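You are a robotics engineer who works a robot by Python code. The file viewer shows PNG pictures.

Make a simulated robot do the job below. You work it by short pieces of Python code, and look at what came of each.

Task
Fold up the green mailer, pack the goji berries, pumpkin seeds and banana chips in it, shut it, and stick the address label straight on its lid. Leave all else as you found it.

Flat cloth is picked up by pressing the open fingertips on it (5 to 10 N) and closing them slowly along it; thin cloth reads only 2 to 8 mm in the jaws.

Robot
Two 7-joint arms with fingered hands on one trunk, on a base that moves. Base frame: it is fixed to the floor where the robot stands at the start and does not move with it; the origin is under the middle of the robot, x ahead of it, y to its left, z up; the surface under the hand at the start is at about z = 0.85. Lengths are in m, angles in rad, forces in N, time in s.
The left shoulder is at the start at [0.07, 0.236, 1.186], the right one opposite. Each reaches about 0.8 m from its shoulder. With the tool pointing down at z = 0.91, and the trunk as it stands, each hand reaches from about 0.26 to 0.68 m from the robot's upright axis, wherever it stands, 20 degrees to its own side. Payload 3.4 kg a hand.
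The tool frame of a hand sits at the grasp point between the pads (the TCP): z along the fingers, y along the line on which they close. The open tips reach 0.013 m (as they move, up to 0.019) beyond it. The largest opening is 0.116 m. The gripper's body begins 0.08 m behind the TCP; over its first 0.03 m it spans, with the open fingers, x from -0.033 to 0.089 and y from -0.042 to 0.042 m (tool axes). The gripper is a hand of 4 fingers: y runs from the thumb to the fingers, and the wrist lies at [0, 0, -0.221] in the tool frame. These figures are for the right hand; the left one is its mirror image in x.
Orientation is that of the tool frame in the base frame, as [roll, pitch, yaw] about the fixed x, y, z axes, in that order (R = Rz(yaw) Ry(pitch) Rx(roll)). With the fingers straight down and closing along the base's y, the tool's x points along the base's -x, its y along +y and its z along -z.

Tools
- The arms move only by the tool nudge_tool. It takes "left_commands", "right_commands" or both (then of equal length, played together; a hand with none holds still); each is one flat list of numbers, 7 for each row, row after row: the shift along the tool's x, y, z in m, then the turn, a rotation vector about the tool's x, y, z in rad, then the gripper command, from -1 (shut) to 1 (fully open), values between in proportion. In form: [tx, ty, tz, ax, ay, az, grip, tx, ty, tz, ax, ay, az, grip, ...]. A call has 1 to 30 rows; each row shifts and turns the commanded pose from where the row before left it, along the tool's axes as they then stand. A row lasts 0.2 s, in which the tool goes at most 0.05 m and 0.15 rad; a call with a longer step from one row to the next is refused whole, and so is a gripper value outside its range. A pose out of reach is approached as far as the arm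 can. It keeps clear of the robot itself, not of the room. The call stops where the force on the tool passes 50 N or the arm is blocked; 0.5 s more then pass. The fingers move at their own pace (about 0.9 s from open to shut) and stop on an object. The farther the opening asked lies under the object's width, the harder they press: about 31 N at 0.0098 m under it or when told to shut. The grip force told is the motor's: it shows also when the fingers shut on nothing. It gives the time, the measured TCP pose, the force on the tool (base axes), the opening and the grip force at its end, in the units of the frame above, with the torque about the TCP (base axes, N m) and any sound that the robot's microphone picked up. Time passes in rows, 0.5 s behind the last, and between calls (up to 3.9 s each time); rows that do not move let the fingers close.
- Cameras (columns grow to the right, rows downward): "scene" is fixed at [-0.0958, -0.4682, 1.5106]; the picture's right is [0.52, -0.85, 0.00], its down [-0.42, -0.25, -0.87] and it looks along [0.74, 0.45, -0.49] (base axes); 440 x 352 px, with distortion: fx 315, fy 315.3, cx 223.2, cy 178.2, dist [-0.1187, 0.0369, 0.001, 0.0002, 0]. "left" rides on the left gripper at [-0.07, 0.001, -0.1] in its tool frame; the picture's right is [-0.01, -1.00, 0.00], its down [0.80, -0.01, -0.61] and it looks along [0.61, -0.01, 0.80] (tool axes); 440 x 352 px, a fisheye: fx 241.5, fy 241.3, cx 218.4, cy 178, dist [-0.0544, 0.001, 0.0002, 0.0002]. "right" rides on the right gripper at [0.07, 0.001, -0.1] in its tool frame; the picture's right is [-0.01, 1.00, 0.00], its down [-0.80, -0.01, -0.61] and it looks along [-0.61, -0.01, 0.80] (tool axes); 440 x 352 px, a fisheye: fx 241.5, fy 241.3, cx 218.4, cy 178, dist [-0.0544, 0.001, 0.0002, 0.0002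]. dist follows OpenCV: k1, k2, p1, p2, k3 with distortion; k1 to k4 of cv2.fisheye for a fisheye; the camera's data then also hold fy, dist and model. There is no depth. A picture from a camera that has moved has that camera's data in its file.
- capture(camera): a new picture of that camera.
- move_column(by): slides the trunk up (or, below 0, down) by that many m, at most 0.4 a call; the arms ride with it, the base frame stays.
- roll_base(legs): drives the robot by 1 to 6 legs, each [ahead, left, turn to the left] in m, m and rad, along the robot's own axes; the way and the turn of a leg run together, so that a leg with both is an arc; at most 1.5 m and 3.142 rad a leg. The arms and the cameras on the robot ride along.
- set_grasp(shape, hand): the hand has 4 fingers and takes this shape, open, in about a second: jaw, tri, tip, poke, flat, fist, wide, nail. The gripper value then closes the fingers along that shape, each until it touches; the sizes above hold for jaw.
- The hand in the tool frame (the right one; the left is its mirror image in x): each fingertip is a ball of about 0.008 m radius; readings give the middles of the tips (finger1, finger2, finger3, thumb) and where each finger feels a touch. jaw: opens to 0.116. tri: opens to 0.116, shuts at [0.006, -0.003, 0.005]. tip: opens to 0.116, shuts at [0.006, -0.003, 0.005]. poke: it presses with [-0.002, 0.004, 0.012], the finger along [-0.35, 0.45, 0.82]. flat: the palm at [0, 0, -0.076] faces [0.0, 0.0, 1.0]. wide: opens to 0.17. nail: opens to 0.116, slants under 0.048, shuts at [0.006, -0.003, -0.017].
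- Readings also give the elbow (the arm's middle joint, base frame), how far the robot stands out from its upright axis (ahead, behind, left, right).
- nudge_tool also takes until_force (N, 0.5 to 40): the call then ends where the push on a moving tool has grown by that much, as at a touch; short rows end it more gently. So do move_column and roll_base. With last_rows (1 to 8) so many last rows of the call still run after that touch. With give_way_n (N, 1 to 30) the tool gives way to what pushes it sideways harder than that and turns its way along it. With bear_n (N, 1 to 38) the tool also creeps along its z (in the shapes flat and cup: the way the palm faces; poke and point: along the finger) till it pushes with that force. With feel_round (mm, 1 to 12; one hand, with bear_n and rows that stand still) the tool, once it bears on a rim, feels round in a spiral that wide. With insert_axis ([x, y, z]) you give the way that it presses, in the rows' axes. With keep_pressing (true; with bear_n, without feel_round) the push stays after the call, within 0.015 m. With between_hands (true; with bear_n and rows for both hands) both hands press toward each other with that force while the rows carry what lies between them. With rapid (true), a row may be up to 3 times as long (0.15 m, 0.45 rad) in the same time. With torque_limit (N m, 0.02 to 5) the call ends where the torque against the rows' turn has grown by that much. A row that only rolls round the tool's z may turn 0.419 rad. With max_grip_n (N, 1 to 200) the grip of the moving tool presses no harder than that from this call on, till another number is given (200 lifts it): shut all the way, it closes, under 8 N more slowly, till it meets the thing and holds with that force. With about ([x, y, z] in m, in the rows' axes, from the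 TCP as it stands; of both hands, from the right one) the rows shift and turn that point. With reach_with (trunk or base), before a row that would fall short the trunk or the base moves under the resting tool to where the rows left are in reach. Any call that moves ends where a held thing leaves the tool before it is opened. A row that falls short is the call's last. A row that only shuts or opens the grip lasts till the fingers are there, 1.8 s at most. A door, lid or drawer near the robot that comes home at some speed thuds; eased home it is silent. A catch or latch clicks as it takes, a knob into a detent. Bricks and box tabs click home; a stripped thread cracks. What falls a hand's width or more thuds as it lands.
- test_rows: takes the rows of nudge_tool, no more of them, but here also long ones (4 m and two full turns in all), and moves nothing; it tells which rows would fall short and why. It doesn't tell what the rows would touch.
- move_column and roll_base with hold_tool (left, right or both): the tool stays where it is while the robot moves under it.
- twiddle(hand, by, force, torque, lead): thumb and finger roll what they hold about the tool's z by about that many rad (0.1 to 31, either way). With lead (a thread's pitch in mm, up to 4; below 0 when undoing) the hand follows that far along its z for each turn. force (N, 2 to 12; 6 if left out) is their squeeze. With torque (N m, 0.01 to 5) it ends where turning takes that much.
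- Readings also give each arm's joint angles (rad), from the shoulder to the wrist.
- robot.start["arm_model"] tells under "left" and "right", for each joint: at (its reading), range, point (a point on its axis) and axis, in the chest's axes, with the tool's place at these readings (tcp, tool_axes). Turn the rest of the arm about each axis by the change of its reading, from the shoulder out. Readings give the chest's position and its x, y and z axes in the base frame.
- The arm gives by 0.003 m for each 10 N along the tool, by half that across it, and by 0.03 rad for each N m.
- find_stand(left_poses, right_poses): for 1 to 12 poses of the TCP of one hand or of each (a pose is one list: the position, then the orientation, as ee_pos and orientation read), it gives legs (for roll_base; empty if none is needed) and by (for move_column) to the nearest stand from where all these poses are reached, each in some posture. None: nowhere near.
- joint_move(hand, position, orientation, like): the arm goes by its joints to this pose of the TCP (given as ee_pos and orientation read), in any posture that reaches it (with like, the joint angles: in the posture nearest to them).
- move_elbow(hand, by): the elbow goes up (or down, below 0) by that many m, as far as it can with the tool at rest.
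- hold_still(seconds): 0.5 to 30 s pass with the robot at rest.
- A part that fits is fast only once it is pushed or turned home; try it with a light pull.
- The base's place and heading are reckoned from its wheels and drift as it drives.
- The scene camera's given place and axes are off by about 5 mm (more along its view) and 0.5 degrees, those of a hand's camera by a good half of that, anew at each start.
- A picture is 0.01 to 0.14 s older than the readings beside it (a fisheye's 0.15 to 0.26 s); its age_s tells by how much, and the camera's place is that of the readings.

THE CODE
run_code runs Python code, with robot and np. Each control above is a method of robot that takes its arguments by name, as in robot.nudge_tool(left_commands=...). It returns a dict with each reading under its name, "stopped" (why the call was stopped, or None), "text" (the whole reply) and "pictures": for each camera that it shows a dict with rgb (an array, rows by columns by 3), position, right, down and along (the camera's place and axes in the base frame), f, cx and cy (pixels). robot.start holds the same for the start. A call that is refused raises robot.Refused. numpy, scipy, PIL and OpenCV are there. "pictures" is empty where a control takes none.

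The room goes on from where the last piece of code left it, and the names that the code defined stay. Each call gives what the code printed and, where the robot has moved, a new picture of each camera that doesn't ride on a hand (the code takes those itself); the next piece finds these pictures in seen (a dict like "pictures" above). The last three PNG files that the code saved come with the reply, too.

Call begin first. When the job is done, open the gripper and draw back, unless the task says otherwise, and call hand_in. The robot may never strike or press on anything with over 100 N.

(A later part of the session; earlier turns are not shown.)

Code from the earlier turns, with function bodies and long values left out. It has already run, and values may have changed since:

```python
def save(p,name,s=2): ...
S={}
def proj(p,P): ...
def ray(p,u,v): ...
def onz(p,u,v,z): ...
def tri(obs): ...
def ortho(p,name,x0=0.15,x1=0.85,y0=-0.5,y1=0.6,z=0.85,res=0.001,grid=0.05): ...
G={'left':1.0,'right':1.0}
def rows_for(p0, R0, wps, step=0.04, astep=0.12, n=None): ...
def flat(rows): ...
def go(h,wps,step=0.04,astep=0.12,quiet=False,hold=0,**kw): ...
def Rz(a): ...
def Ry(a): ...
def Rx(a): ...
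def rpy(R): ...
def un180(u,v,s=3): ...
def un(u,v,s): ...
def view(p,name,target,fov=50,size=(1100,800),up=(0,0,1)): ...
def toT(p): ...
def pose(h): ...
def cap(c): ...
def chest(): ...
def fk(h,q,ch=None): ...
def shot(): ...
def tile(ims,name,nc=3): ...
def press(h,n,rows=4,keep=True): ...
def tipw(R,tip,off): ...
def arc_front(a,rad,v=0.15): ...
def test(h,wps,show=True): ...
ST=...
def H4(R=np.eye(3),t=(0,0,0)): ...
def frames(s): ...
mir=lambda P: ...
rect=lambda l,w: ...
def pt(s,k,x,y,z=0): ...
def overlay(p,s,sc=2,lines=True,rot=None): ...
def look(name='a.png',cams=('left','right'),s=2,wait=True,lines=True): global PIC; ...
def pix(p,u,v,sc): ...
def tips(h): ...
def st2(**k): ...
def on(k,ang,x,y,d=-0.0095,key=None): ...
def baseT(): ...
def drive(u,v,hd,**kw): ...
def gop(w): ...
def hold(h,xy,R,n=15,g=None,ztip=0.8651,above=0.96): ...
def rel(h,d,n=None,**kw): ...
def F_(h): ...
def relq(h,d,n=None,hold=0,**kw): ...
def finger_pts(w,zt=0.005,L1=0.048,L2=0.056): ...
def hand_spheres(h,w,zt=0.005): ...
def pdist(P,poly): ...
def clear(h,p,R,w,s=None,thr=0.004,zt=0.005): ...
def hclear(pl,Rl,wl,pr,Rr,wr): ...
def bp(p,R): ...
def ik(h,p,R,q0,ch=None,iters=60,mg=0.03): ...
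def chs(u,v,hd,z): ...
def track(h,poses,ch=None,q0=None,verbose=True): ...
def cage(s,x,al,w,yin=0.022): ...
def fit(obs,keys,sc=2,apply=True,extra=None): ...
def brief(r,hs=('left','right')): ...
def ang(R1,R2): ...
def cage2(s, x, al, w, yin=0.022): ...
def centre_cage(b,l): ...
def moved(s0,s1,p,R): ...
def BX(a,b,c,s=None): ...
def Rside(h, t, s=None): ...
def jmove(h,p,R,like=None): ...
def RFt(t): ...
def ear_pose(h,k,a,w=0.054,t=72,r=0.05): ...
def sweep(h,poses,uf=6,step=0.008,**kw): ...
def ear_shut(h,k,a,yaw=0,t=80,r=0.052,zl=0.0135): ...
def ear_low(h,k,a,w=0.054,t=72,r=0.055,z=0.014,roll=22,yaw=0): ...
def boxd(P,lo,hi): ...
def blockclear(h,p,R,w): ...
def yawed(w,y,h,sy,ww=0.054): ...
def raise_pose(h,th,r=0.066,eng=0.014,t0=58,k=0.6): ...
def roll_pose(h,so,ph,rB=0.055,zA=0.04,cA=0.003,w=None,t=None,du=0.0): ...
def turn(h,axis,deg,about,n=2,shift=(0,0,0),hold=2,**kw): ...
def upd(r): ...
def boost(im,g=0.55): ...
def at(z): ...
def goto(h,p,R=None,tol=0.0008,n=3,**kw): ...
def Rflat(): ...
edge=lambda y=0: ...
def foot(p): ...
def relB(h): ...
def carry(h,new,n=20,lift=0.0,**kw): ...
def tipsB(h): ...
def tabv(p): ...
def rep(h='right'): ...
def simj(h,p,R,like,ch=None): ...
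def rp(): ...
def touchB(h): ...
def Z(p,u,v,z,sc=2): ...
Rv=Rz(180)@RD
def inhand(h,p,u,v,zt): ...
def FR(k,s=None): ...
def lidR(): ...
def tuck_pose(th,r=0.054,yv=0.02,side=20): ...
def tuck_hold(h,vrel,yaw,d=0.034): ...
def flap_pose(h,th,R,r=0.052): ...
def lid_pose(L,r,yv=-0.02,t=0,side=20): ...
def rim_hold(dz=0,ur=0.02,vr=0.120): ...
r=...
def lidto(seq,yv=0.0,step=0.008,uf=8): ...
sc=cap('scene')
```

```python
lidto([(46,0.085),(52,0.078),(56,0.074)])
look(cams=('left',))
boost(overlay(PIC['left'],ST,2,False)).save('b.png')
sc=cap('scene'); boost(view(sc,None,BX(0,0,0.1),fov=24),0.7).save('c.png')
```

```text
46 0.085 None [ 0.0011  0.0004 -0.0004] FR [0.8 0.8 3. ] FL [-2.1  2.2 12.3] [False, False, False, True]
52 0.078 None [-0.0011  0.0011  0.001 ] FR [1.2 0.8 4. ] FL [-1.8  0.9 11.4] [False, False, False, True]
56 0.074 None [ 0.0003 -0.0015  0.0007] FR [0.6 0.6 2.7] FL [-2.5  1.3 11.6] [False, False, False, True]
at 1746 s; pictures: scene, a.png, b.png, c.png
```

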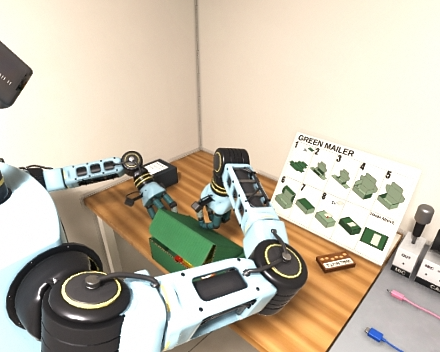

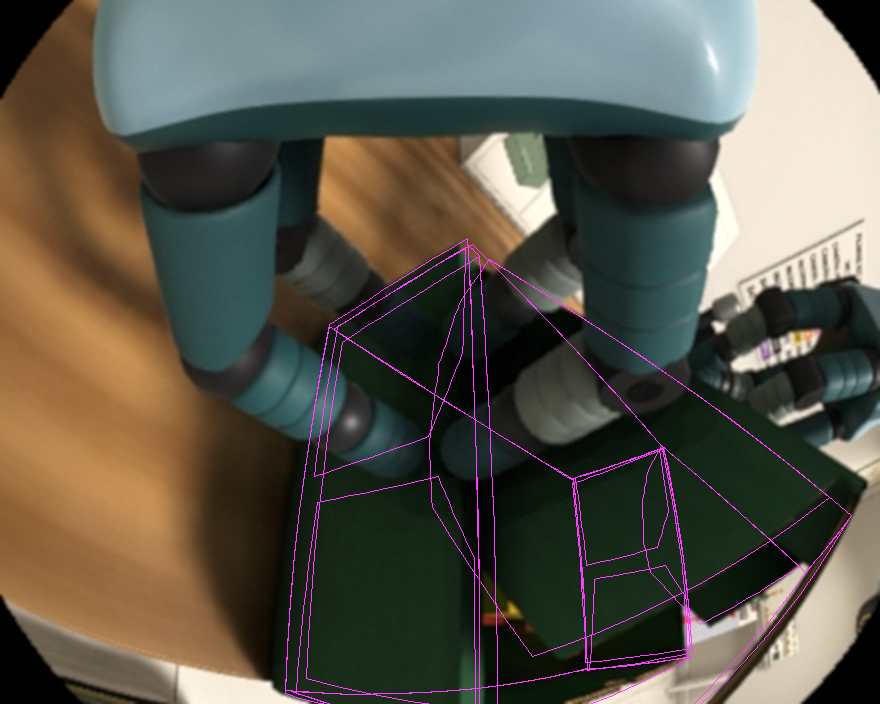

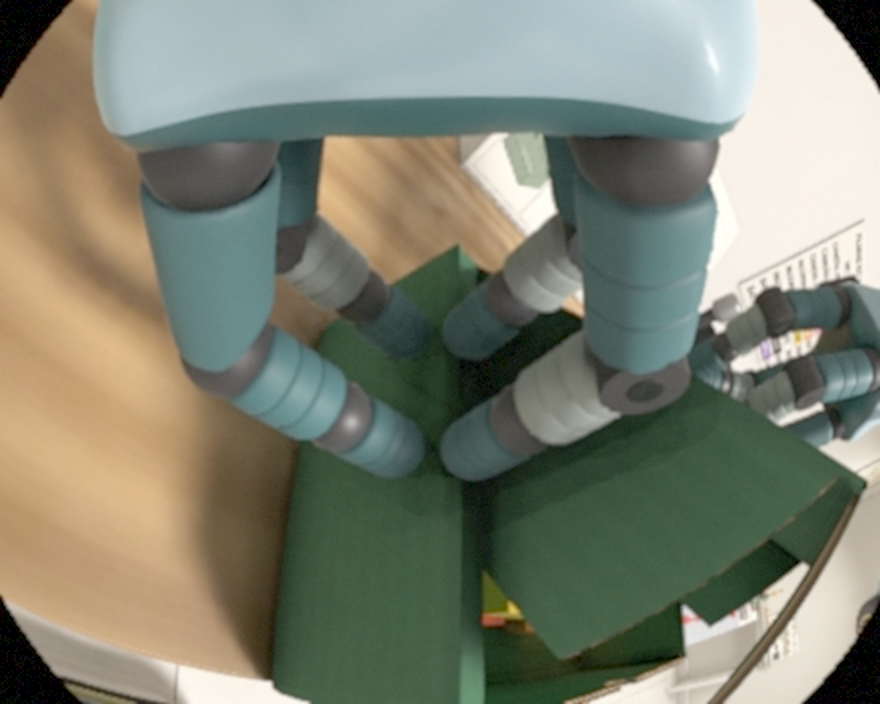

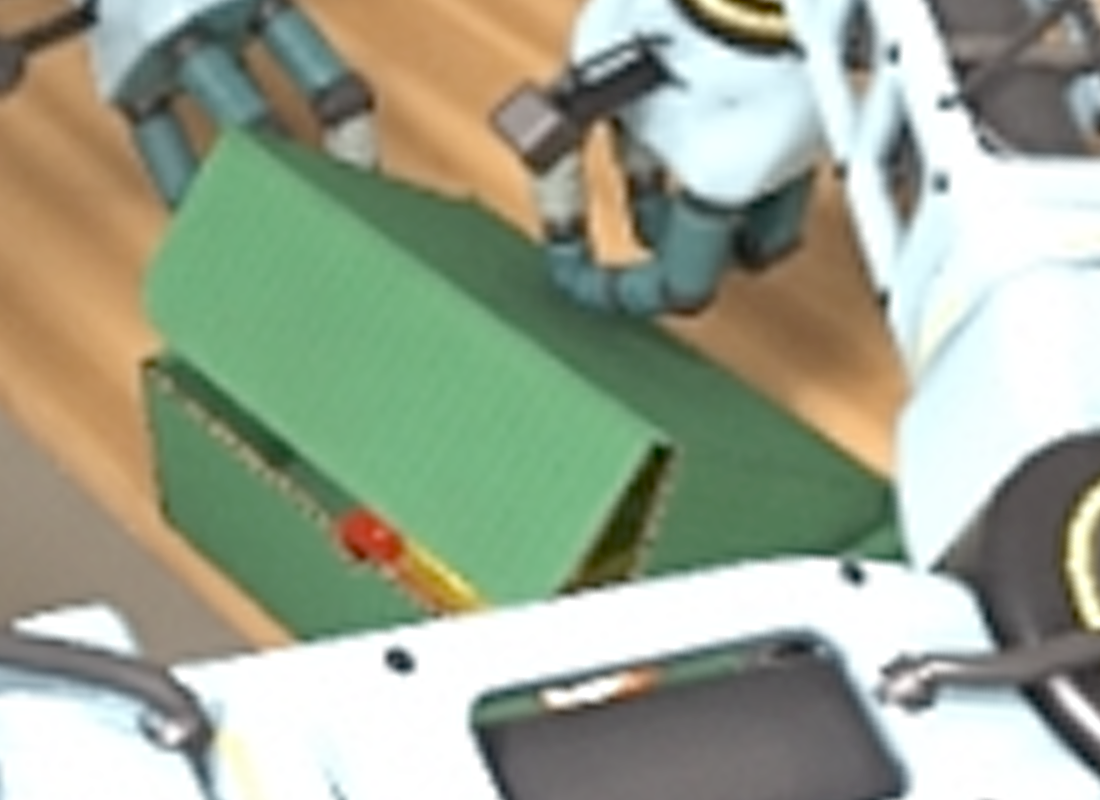

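```python
ST.update(L=54,dL=90,dR=97,T=86)
RT=Rz(-65)@Ry(-65)@Rz(90)@Rv
def tuck_push(L,T,d=0.042,yv=0.06,off=0.0):
    s=st2(L=L,T=T); R=Rz(s['yaw'])@RT
    return pt(s,'T',d,yv,-0.0095-off)-R@np.array([0.019,-0.008,0.005]),R,s
pr,Rr=pose('right')
path=[]
p0,R0=pose('left')
path=[(p0+[0,0.004,0.008],R0),(p0+[-0.01,0.06,0.04],R0),(np.array([0.35,0.20,1.0]),RT)]
for L,T,off in[(54,86,0.03),(54,86,0),(56,104,0),(66,104,0)]:
    p,R,s=tuck_push(L,T,off=off); path.append((p,R)); pr,Rr,_=lid_pose(L+2,0.074,yv=0); print(p.round(3),clear('left',p,R,0,s),hclear(p,R,0,pr,Rr,0))
for p,R in path[:3]: print(clear('left',p,R,0.004))
track('left',path)
print(test('left',path[:4]))
```

```text
[0.32  0.075 1.02 ] {} 0.096
[0.343 0.075 1.   ] {'tipo-:T': 0, 'fino-:T': 2} 0.088
[0.351 0.075 0.986] {'tipo+:T': 2, 'tipo-:T': 0} 0.081
[0.345 0.075 0.96 ] {'tipo+:T': 0, 'tipo-:T': 0} 0.081
{}
{}
{}
   left 0 [ 0.64  0.88 -0.72  1.61 -1.29  1.27  1.92] elb [0.17 0.44 1.07] wr [0.45 0.33 1.08]
   left 0 [ 0.62  1.02 -0.63  1.63 -1.17  1.36  1.86] elb [0.15 0.47 1.1 ] wr [0.44 0.39 1.11]
   left 0 [ 0.22  1.81 -0.78  2.3  -0.02  0.43  1.16] elb [0.05 0.51 1.26] wr [0.27 0.38 1.09]
   left 16 [-1.01  1.83  0.52  2.48 -0.44  0.03  1.7 ] elb [0.12 0.51 1.24] wr [0.26 0.26 1.1 ]
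   left 0 [-1.12  1.89  0.59  2.46 -0.44 -0.06  1.69] elb [0.14 0.5  1.23] wr [0.26 0.26 1.09]
   left 0 [-1.12  1.97  0.54  2.4  -1.15 -0.13  2.41] elb [0.16 0.49 1.24] wr [0.27 0.26 1.08]
   left 0 [-1.12  2.11  0.42  2.37 -1.32 -0.3   2.57] elb [0.18 0.47 1.25] wr [0.26 0.26 1.05]
left hand would fall short: row 4 (row 4: joint 4 at its end (1 is at the shoulder); short by 0.035 m and 0.0 rad; the last pose is in reach with the trunk moved by 0.05 m; with reach_with the robot looks for a place from which the rows are in reach)
left hand would fall short: row 4 (row 4: joint 4 at its end (1 is at the shoulder); short by 0.035 m and 0.0 rad; the last pose is in reach with the trunk moved by 0.05 m; with reach_with the robot looks for a place from which the rows are in reach)
at 1746 s; pictures: scene
```

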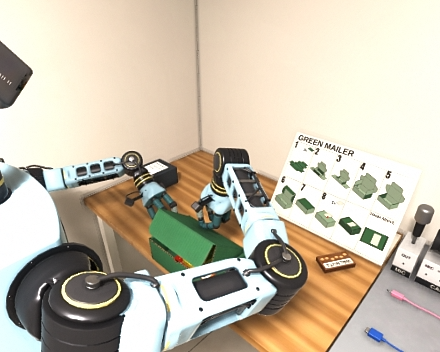

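```python
def tuck_push(L,T,d=0.042,yv=0.08,off=0.0,RT_=None):
    s=st2(L=L,T=T); R=Rz(s['yaw'])@(RT if RT_ is None else RT_)
    n=-frames(s)['T'][:3,2]
    balls=[np.array([x,y,0.005]) for x in(0.019,-0.019) for y in(0.008,-0.008)]
    b=min(balls,key=lambda b:(R@b)@n)
    return pt(s,'T',d,yv,-0.0095-off)-R@b,R,s
p0,R0=pose('left')
for yaw in(-72,-80):
  for pit in(-50,-60,-70):
    for roll in(0,-25):
        R_=Rz(yaw)@Ry(pit)@Rz(90)@Rv@Rz(roll)
        path=[(p0+[0,0.004,0.008],R0),(p0+[-0.01,0.06,0.04],R0),(np.array([0.36,0.20,1.0]),R_)]; cl={}
        for L,T,off in[(54,86,0.015),(54,86,0),(56,104,0),(66,104,0)]:
            p,R,s=tuck_push(L,T,off=off,RT_=R_); path.append((p,R)); cl.update({k:v for k,v in clear('left',p,R,0,s).items() if not k.startswith('tip')})
        q=np.array(S['left_joint angles']); 
        import io,contextlib
        f=io.StringIO()
        with contextlib.redirect_stdout(f): e=track('left',path)
        print(yaw,pit,roll,e,cl,R_[:,0].round(2),f.getvalue().split('\n')[3])
```

```text
-72 -50 0 [0, 0, 0, 0, 0, 0, 0] {'fino-:T': 4, 'fino+:T': 3, 'fino-:F': 1} [0.95 0.31 0.  ]    left 0 [ 0.3   1.21 -0.5   2.46 -1.67  0.89  2.81] elb [0.1  0.5  1.11] wr [0.28 0.26 1.15]
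-72 -50 -25 [0, 0, 0, 9, 5, 3, 4] {'fino+:T': -1, 'fino+:L': 0} [ 0.78  0.54 -0.32]    left 9 [ 2.27  1.22 -2.54  2.4  -1.13  0.37  2.97] elb [0.14 0.5  1.26] wr [0.3  0.26 1.15]
-72 -60 0 [0, 0, 0, 0, 0, 0, 0] {'fino-:T': 4, 'fino+:T': 4, 'fino-:F': -4, 'fino-:eFL': 0, 'fino-:sL': 2} [0.95 0.31 0.  ]    left 0 [-0.75  1.87  0.33  2.44 -0.66  0.18  1.94] elb [0.12 0.5  1.26] wr [0.27 0.28 1.12]
-72 -60 -25 [0, 0, 0, 0, 0, 0, 0] {'fino+:T': 0, 'fino+:L': 2} [ 0.8   0.48 -0.37]    left 0 [ 0.32  1.37 -0.63  2.43 -1.41  0.56  2.97] elb [0.08 0.51 1.15] wr [0.28 0.28 1.13]
-72 -70 0 [0, 0, 0, 0, 0, 0, 0] {'fino-:T': 3, 'fino-:F': 2} [0.95 0.31 0.  ]    left 0 [-0.02  1.4  -0.45  2.39 -0.96  0.39  1.97] elb [0.06 0.51 1.15] wr [0.27 0.3  1.09]
-72 -70 -25 [0, 0, 0, 0, 0, 0, 0] {'fino-:T': 3, 'fino+:T': 0, 'fino-:F': 3} [ 0.82  0.42 -0.4 ]    left 0 [ 0.03  1.39 -0.47  2.39 -0.99  0.41  2.46] elb [0.07 0.51 1.15] wr [0.27 0.3  1.09]
-80 -50 0 [0, 0, 0, 0, 0, 0, 0] {'fino-:T': 2, 'fino+:T': 3} [0.98 0.17 0.  ]    left 0 [ 0.43  1.21 -0.6   2.38 -1.47  0.93  2.58] elb [0.11 0.5  1.12] wr [0.3  0.26 1.15]
-80 -50 -25 [0, 0, 0, 0, 0, 0, 0] {'fino+:T': -2, 'fino+:L': -2} [ 0.85  0.42 -0.32]    left 0 [ 1.26  1.33 -1.46  2.36 -1.3   0.71  2.97] elb [0.13 0.5  1.19] wr [0.31 0.26 1.16]
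-80 -60 0 [0, 0, 0, 0, 0, 0, 0] {'fino-:T': 2, 'fino+:T': 4} [0.98 0.17 0.  ]    left 0 [ 0.23  1.29 -0.52  2.35 -1.24  0.73  2.28] elb [0.08 0.5  1.13] wr [0.3  0.29 1.12]
-80 -60 -25 [0, 0, 0, 0, 0, 0, 0] {'fino-:T': 4, 'fino+:T': -2, 'fino+:L': -1, 'fino-:F': 3} [ 0.86  0.37 -0.37]    left 0 [ 0.31  1.28 -0.56  2.33 -1.24  0.74  2.75] elb [0.09 0.5  1.13] wr [0.3  0.29 1.13]
-80 -70 0 [0, 0, 0, 0, 0, 0, 0] {'fino-:T': 1, 'fino-:F': 0, 'fino-:eFL': 3, 'fino-:sL': 1, 'fino-:rL': 3} [0.98 0.17 0.  ]    left 0 [ 0.08  1.32 -0.48  2.29 -0.9   0.62  1.88] elb [0.07 0.51 1.13] wr [0.3  0.31 1.09]
-80 -70 -25 [0, 0, 0, 0, 0, 0, 0] {'fino-:T': 2, 'fino+:T': -1, 'fino+:L': 0, 'fino-:F': 1} [ 0.87  0.3  -0.4 ]    left 0 [ 0.15  1.31 -0.52  2.28 -0.9   0.62  2.35] elb [0.08 0.51 1.13] wr [0.3  0.3  1.09]
at 1746 s; pictures: none, as the robot has not moved
```

```python
RT=Rz(-78)@Ry(-52)@Rz(90)@Rv
p0,R0=pose('left')
p,R,s=tuck_push(54,86,d=0.04,off=0.02)
path=[(p0+[0,0.004,0.010],R0),(p0+[-0.01,0.06,0.04],R0),(np.array([0.36,0.19,1.0]),RT),(p+[-0.005,0.04,0],R),(p,R)]
print(test('left',path))
go('left',path[:1],step=0.004,hold=1)
print(F_('right'))
go('left',[path[1],path[2]+(-1,),path[3],path[4]],step=0.025,hold=2)
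print(F_('right'),S['left_joint angles'])
look()
sc=cap('scene'); boost(view(sc,None,BX(0,0,0.1),fov=24),0.7).save('c.png')
```

```text
every row is in reach
every row is in reach
t=1747.6 stop=None
  left pT=[0.4508 0.1602 0.9353] z=[-0.   -0.77 -0.64] y=[-0.01 -0.64  0.77] F=[0.4 0.7 0.2] op=0.0043 gf=0.1 elb=[0.17 0.45 1.08]
[ 0.8302 -0.5392  1.4   ]
t=1750.6 stop=None
  left pT=[0.3271 0.0956 1.0153] z=[ 0.16 -0.77 -0.61] y=[ 0.13 -0.6   0.79] F=[ 0.2 -0.3 -0.6] op=0.0000 gf=31.0 elb=[0.1  0.5  1.13]
[ 1.9832 -0.1919  1.6   ] [0.361, 1.26, -0.578, 2.424, -1.496, 0.836, 2.611]
at 1751 s; pictures: scene, a.png, b.png, c.png
```

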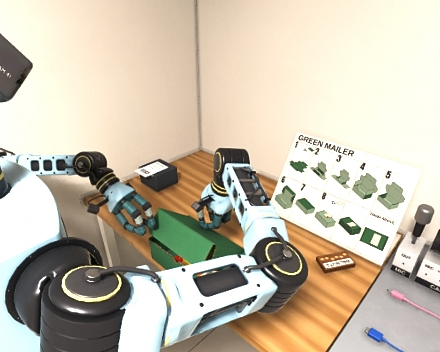

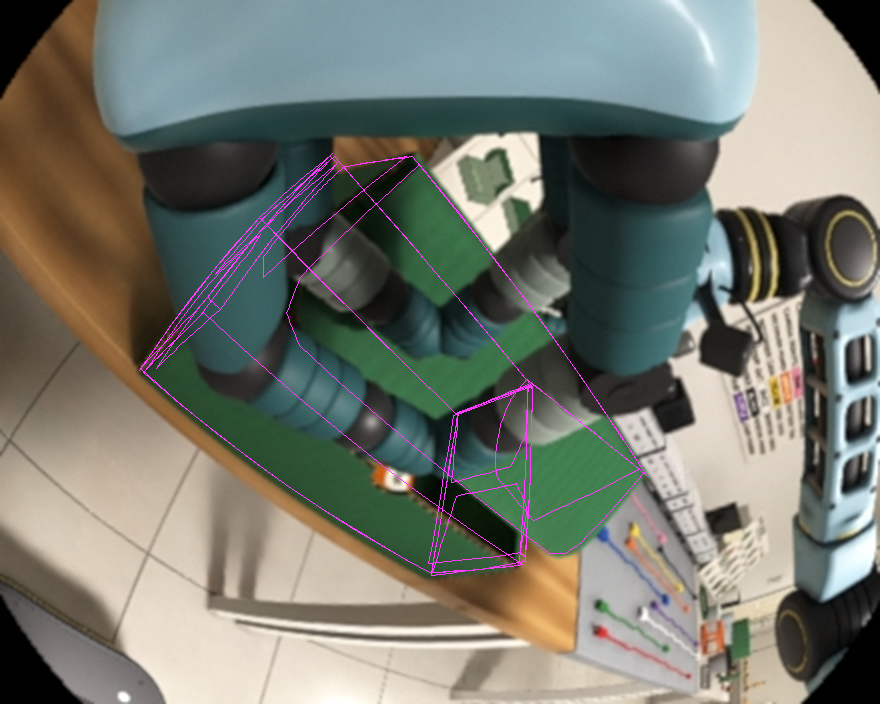

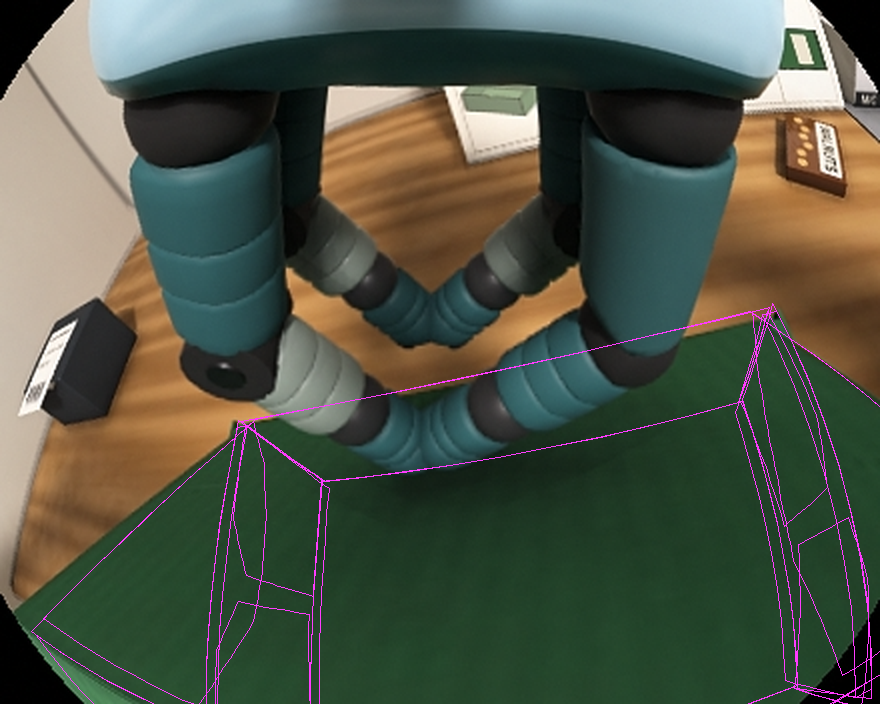

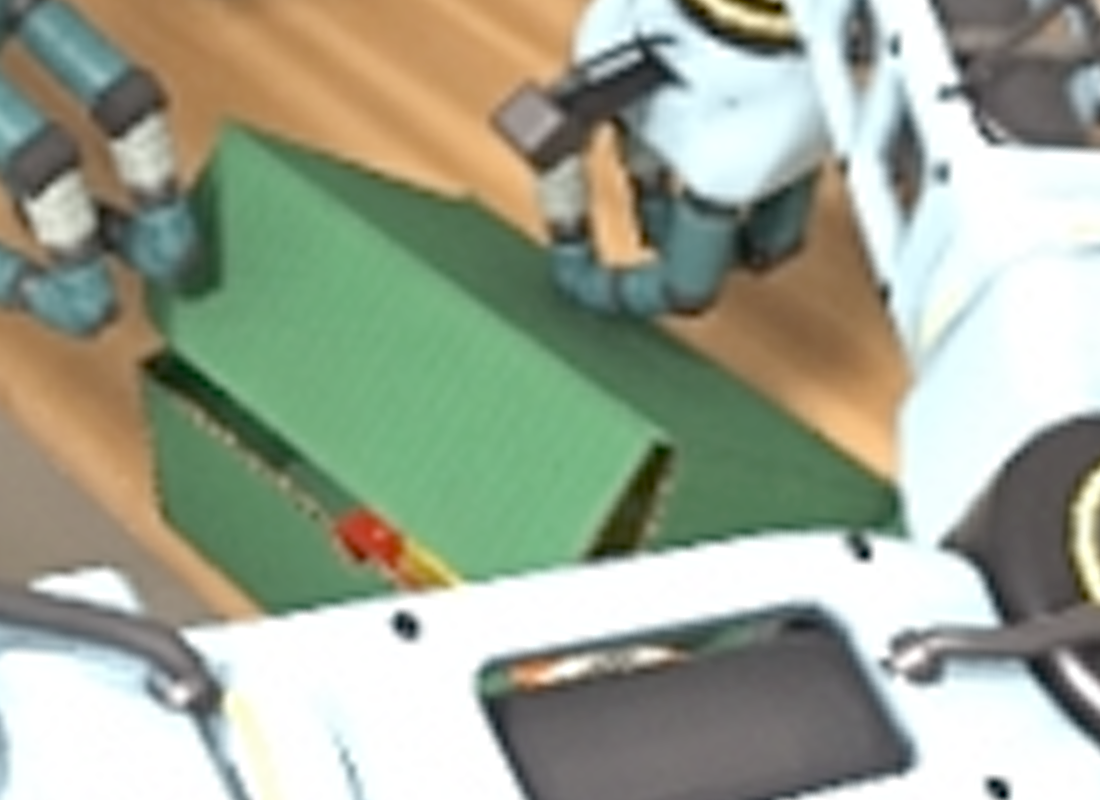

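```python
for T in (86,92,98,104):
    p,R,s=tuck_push(54,T,d=0.042)
    rr=go('left',[(p,R)],step=0.005,hold=2,quiet=True,until_force=7)
    print(T,rr['stopped'],(pose('left')[0]-p).round(4),'FR',F_('right').round(1),'FL',F_('left').round(1))
    ST['T']=T
    if rr['stopped']: break
look()
sc=cap('scene'); boost(view(sc,None,BX(0,0,0.1),fov=24),0.7).save('c.png')
```

```text
86 None [ 0.0006 -0.0017 -0.0007] FR [ 1.4 -0.   1.8] FL [-0.8 -0.4  1. ]
92 None [0.0021 0.0011 0.0018] FR [ 0.3 -0.3  1.4] FL [-0.4 -0.8  0.2]
98 None [-0.0031 -0.0006 -0.0013] FR [0.4 0.6 0.6] FL [-0.7  0.1  1.8]
104 None [-0.0006  0.0001  0.    ] FR [1.8 0.5 2.2] FL [-1.6 -1.   0.5]
at 1756 s; pictures: scene, a.png, b.png, c.png
```

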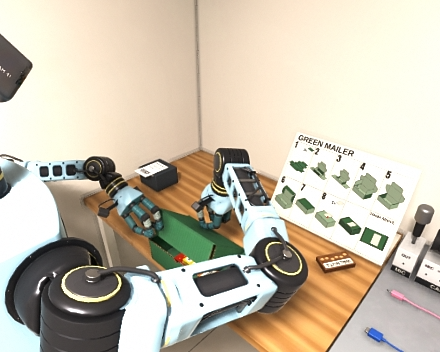

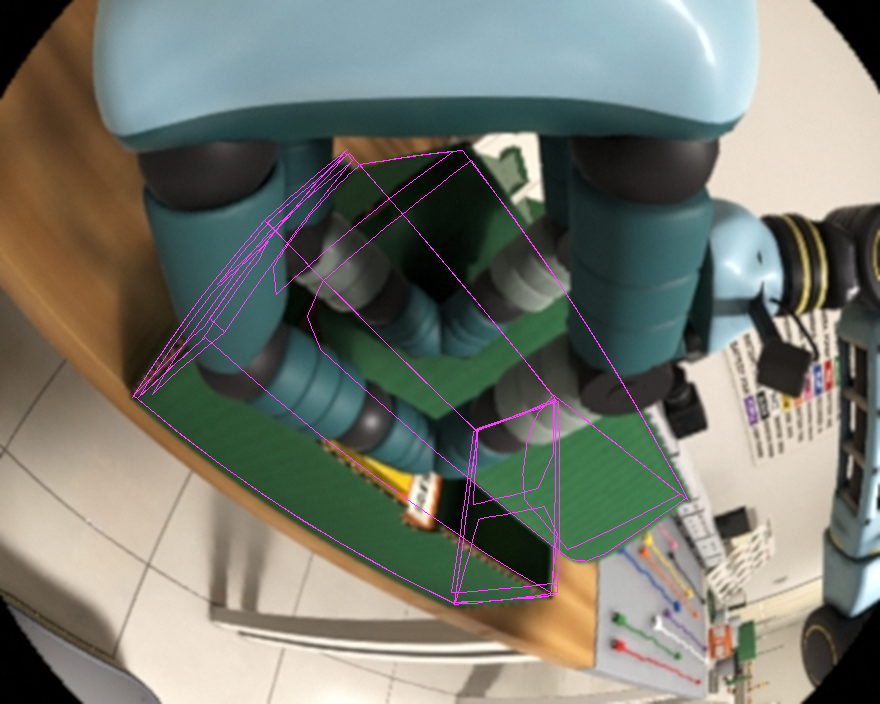

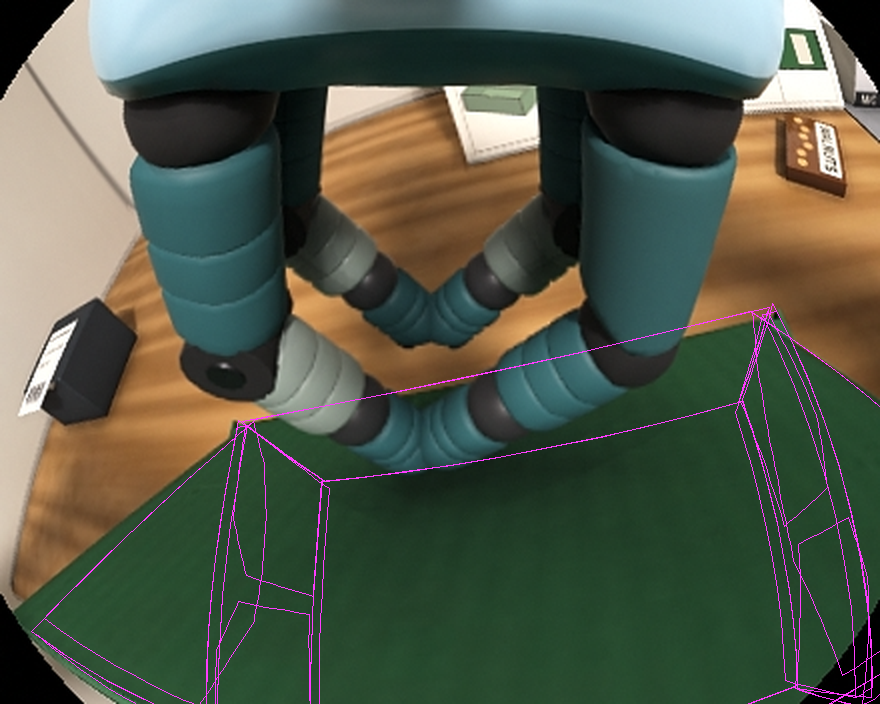

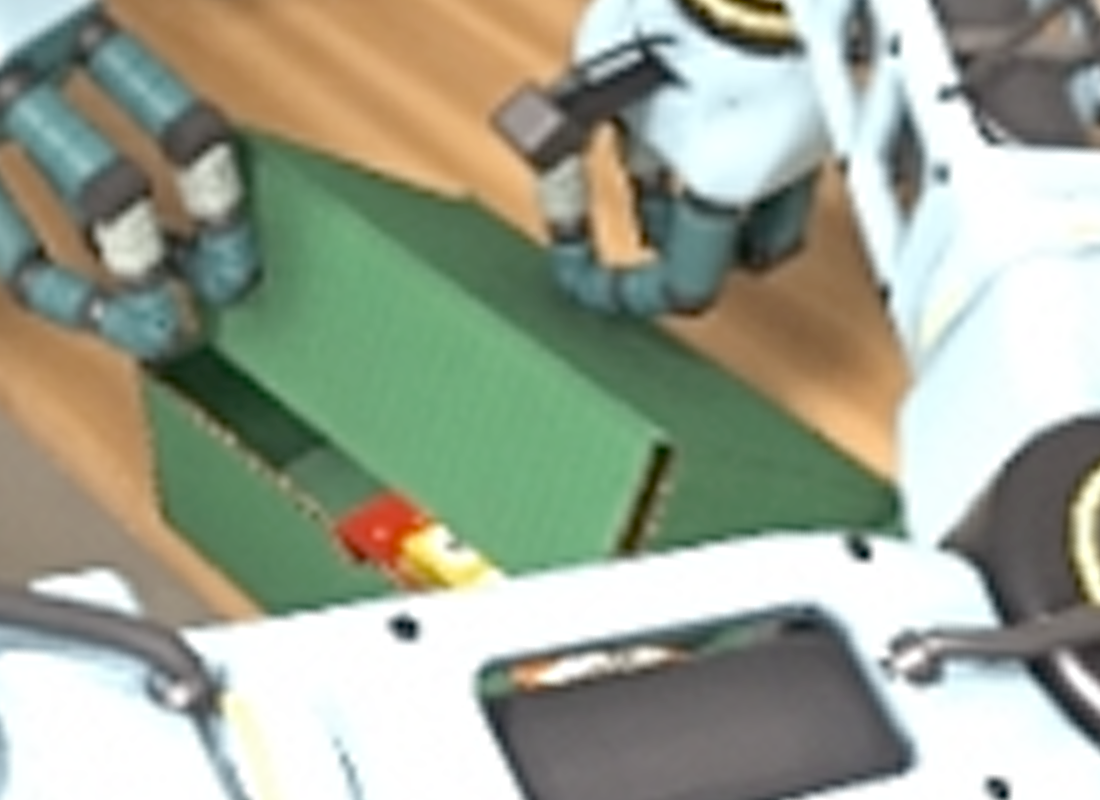

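```python
for L,d in ((58,0.041),(62,0.039),(66,0.036)):
    p,R,s=tuck_push(L,104,d=d)
    rr=go('left',[(p,R)],step=0.005,hold=1,quiet=True,until_force=7)
    print(L,rr['stopped'],(pose('left')[0]-p).round(4),'FL',F_('left').round(1))
    lidto([(L+2,0.074)],step=0.003,uf=7); ST['L']=L
look()
sc=cap('scene'); boost(view(sc,None,BX(0,0,0.1),fov=24),0.7).save('c.png')
```

```text
58 None [ 0.0018 -0.0013  0.001 ] FL [-1.   0.3  1.8]
60 0.074 None [ 0.001  -0.0004  0.0023] FR [ 3.6 -0.2  2.2] FL [-2.8 -0.1  0.2] [False, False, False, True]
62 None [ 0.0013  0.0018 -0.0006] FL [-0.5 -0.8  1.5]
64 0.074 None [ 0.0011 -0.0003  0.0011] FR [ 1.2 -0.7  3.9] FL [-1.6  0.2  0.9] [False, False, False, True]
66 None [-0.0011  0.      0.0004] FL [-0.1 -0.4  0.5]
68 0.074 None [-0.0005  0.0004  0.0019] FR [ 3.1 -0.3  3.2] FL [-1.7 -0.8 -0.2] [False, False, False, True]
at 1763 s; pictures: scene, a.png, b.png, c.png
```

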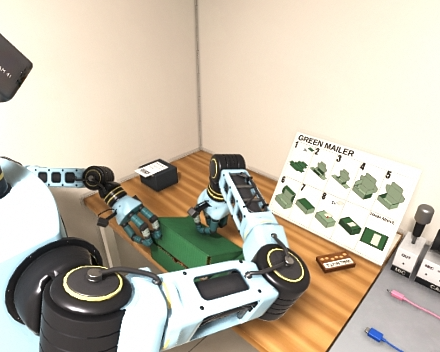

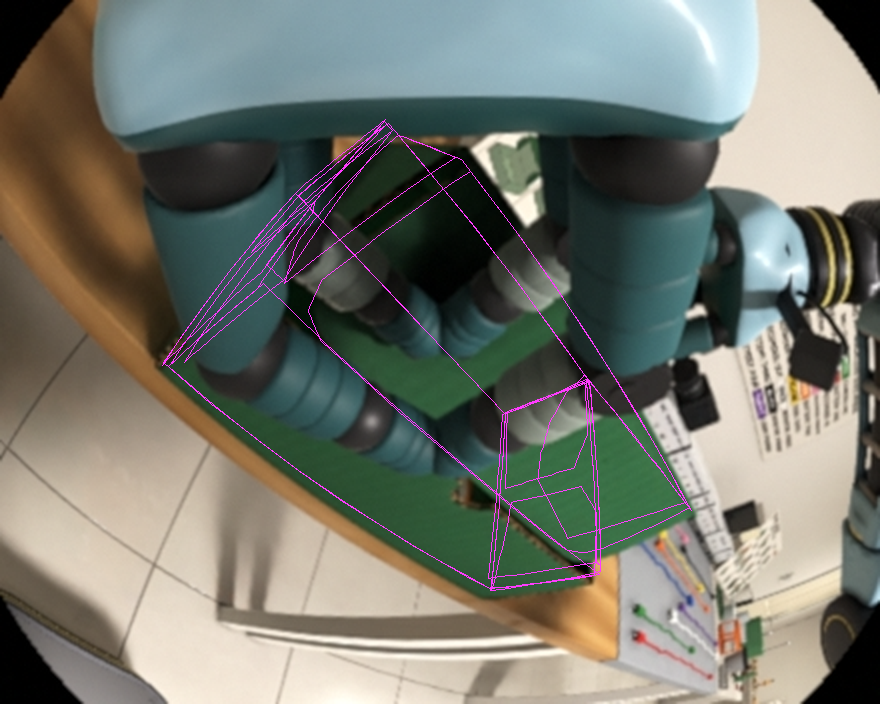

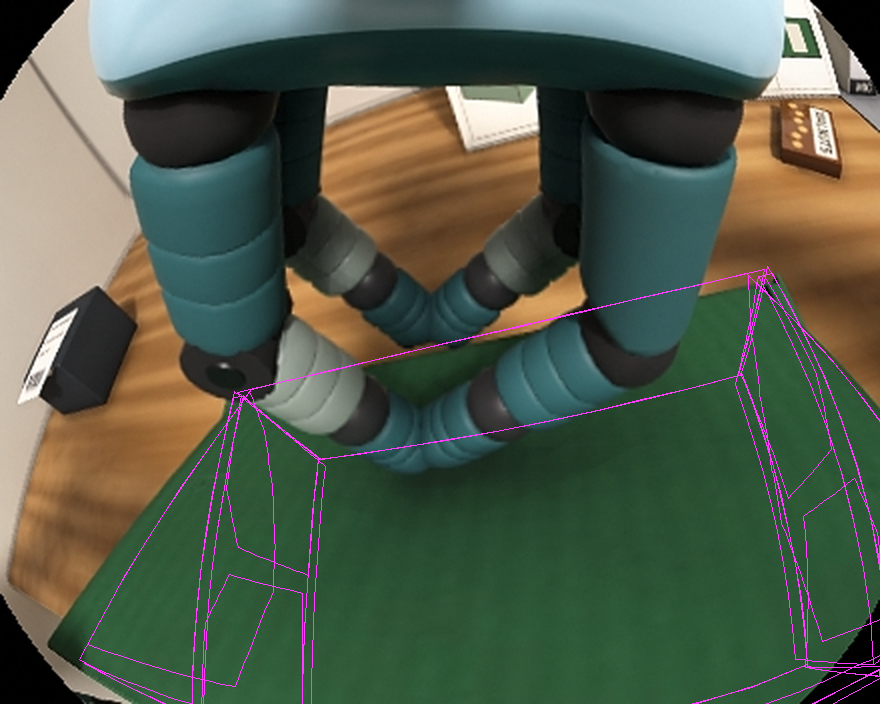

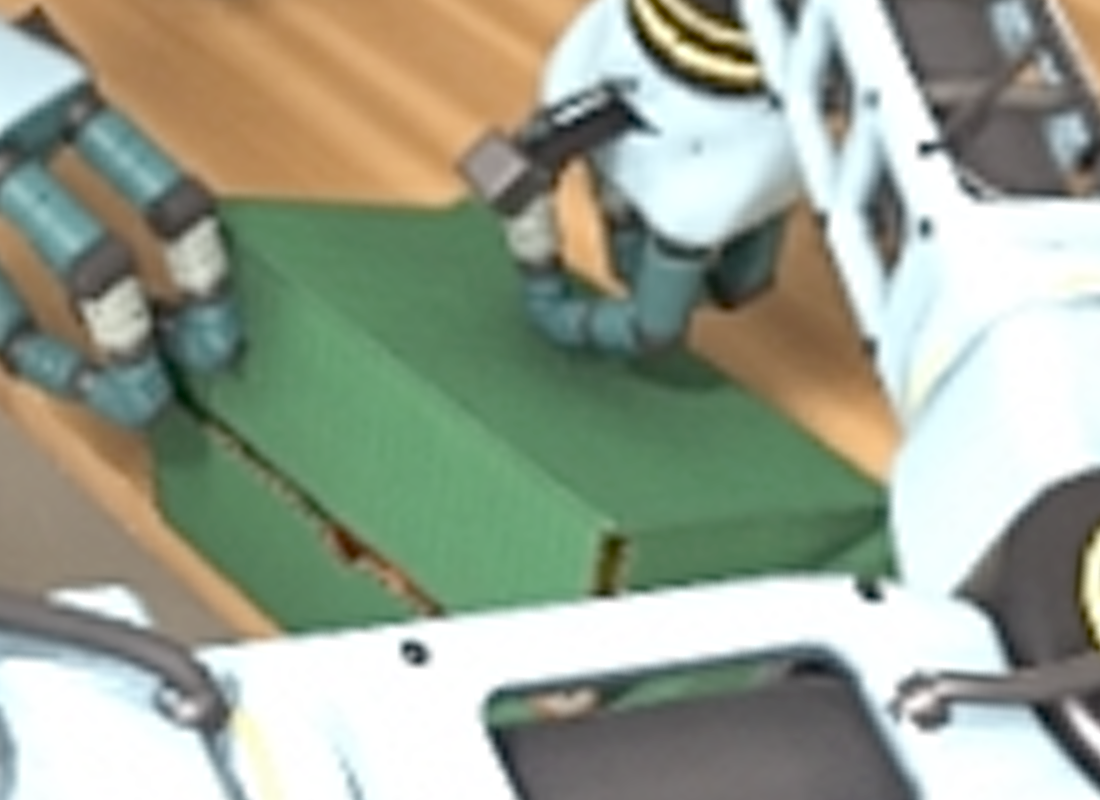

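```python
a=PIC['left'];b=PIC['right']
obs=[(b,'B',0.0775,-0.118,778,279),(b,'L',0.15,0.109,50,648),(a,'L',0.15,-0.109,692,511),(a,'L',0.15,0.109,466,148),(a,'T',0.071,-0.089,572,548),(a,'F',0.0775,0.118,593,582),(a,'base',-0.0768,-0.1205,492,596),(a,'base',-0.0768,0.1205,162,364)]
fit(obs,['u','v','yaw','L','T','F'])
print(pt(ST,'T',0.071,0)-BX(0,0,0),pt(ST,'F',0.0775,0)-BX(0,0,0))
overlay(a,ST).save('a.png')
```

```text
{'u': 0.4351, 'v': 0.0213, 'yaw': -1.7522, 'L': 63.8926, 'T': 108.0759, 'F': 87.4252} [ 2.1 -0.7 -6.8 -1.2 -3.5 -0.7 -3.2  2.4  0.6 -0.1 -2.  -0.1  2.3 -0.3  1.9  1.8]
[-0.0678  0.0021  0.0747] [-0.0802  0.0025  0.0789]
at 1763 s; pictures: a.png
```

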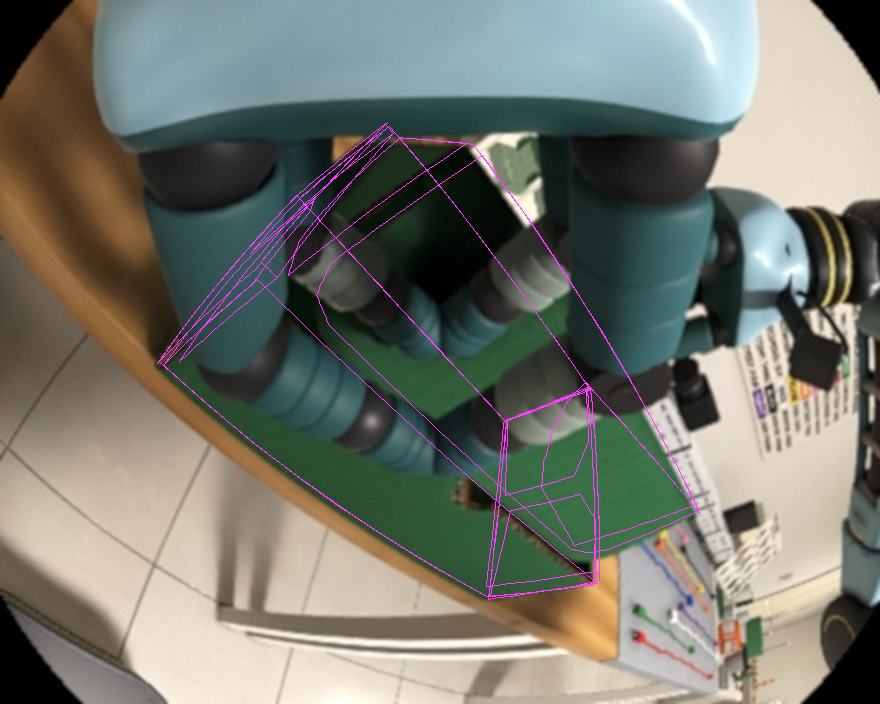

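```python
r=relq('right',[-0.001,0,-0.007],n=4,hold=2,until_force=7); print(r['stopped'],F_('right'),F_('left'))
r=relq('left',[-0.025,0.0,0.008],n=5,hold=2); print(r['stopped'],F_('right'),F_('left'))
ST.update(L=69,T=103)
look()
sc=cap('scene'); boost(view(sc,None,BX(0,0,0.1),fov=24),0.7).save('c.png')
```

```text
None [ 0.8572 -1.1468  4.7   ] [-1.746   0.0378 -0.6   ]
None [0.3913 0.0832 4.1   ] [-0.7263  0.0501  0.9   ]
at 1767 s; pictures: scene, a.png, b.png, c.png
```

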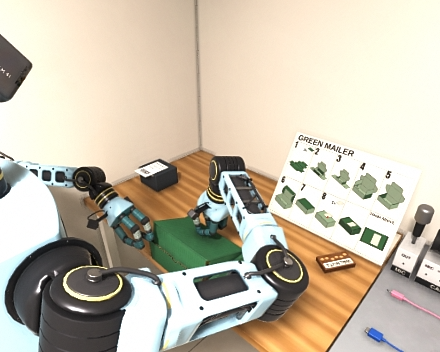

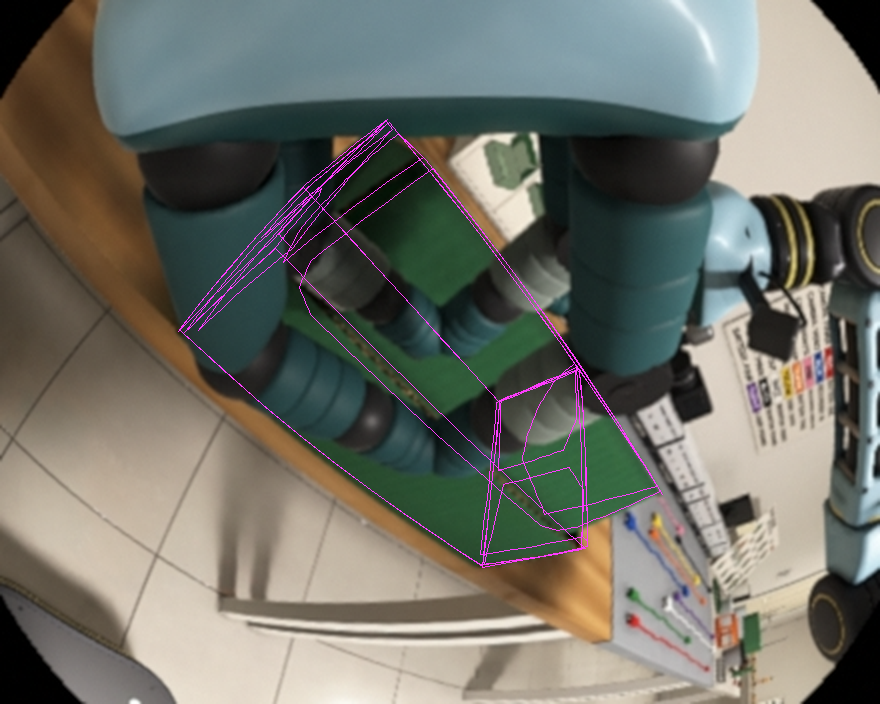

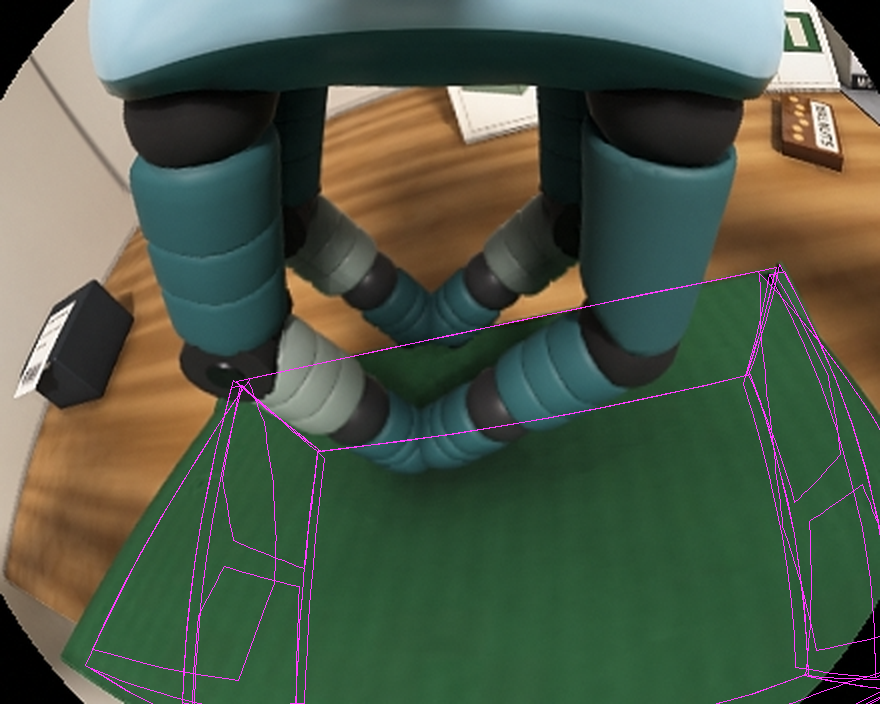

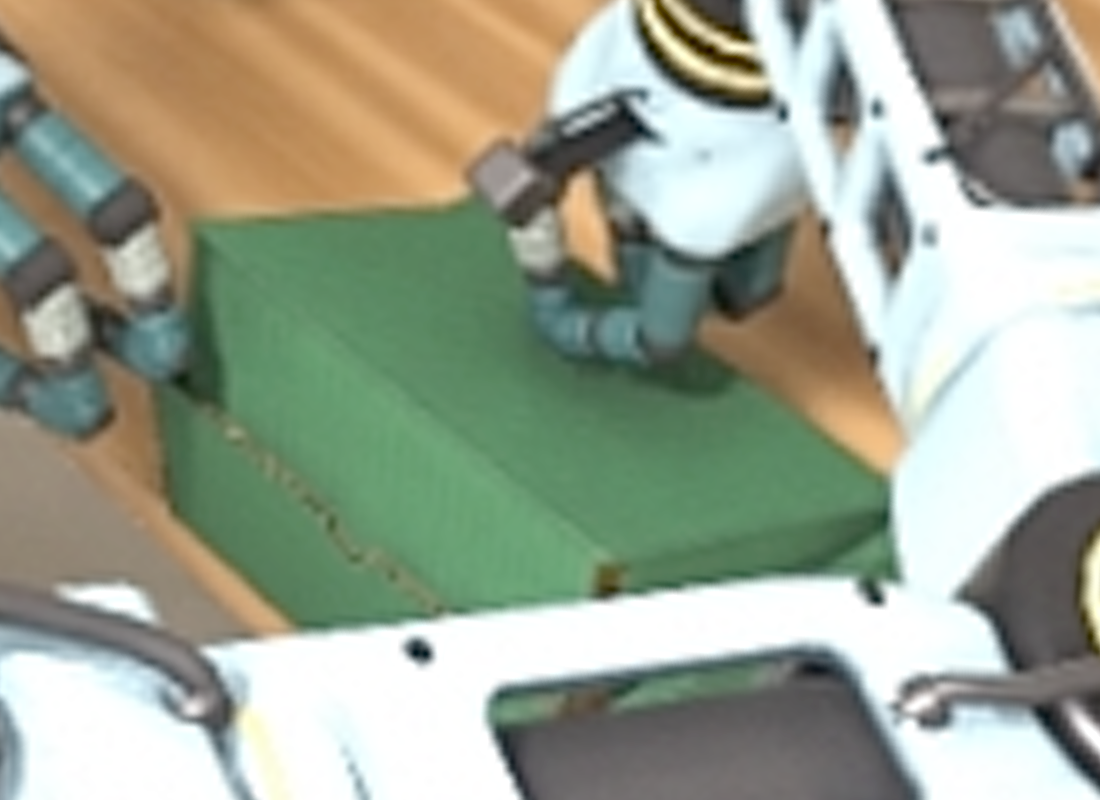

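```python
for i in range(7):
    r=relq('right',[-0.0006,0,-0.004],n=3,hold=2,until_force=8); print(r['stopped'],relB('right'),F_('right').round(1),[t is not None for t in S['right_touch']])
    if r['stopped'] or F_('right')[2]>12: break
ST.update(L=88,T=92)
look()
sc=cap('scene'); boost(view(sc,None,BX(0,0,0.08),fov=24),0.7).save('c.png')
```

```text
None [0.032  0.0002 0.1131] [ 1.2 -0.4  3.6] [False, False, False, True]
None [ 0.0317 -0.0004  0.1074] [-0.2  0.6  3.3] [False, False, False, True]
None [0.0305 0.0005 0.1056] [-0.4 -0.2  2.5] [False, False, False, True]
None [ 0.0307 -0.0009  0.1014] [0.9 1.  2.8] [False, False, False, True]
None [ 0.0287 -0.0005  0.0956] [-0.1  0.9  2.5] [False, False, False, True]
None [ 0.0296 -0.0017  0.0944] [-1.8 -0.1  4.5] [False, False, False, True]
None [ 0.0294 -0.0018  0.0906] [-1.2 -1.6 11.5] [False, False, False, True]
at 1776 s; pictures: scene, a.png, b.png, c.png
```

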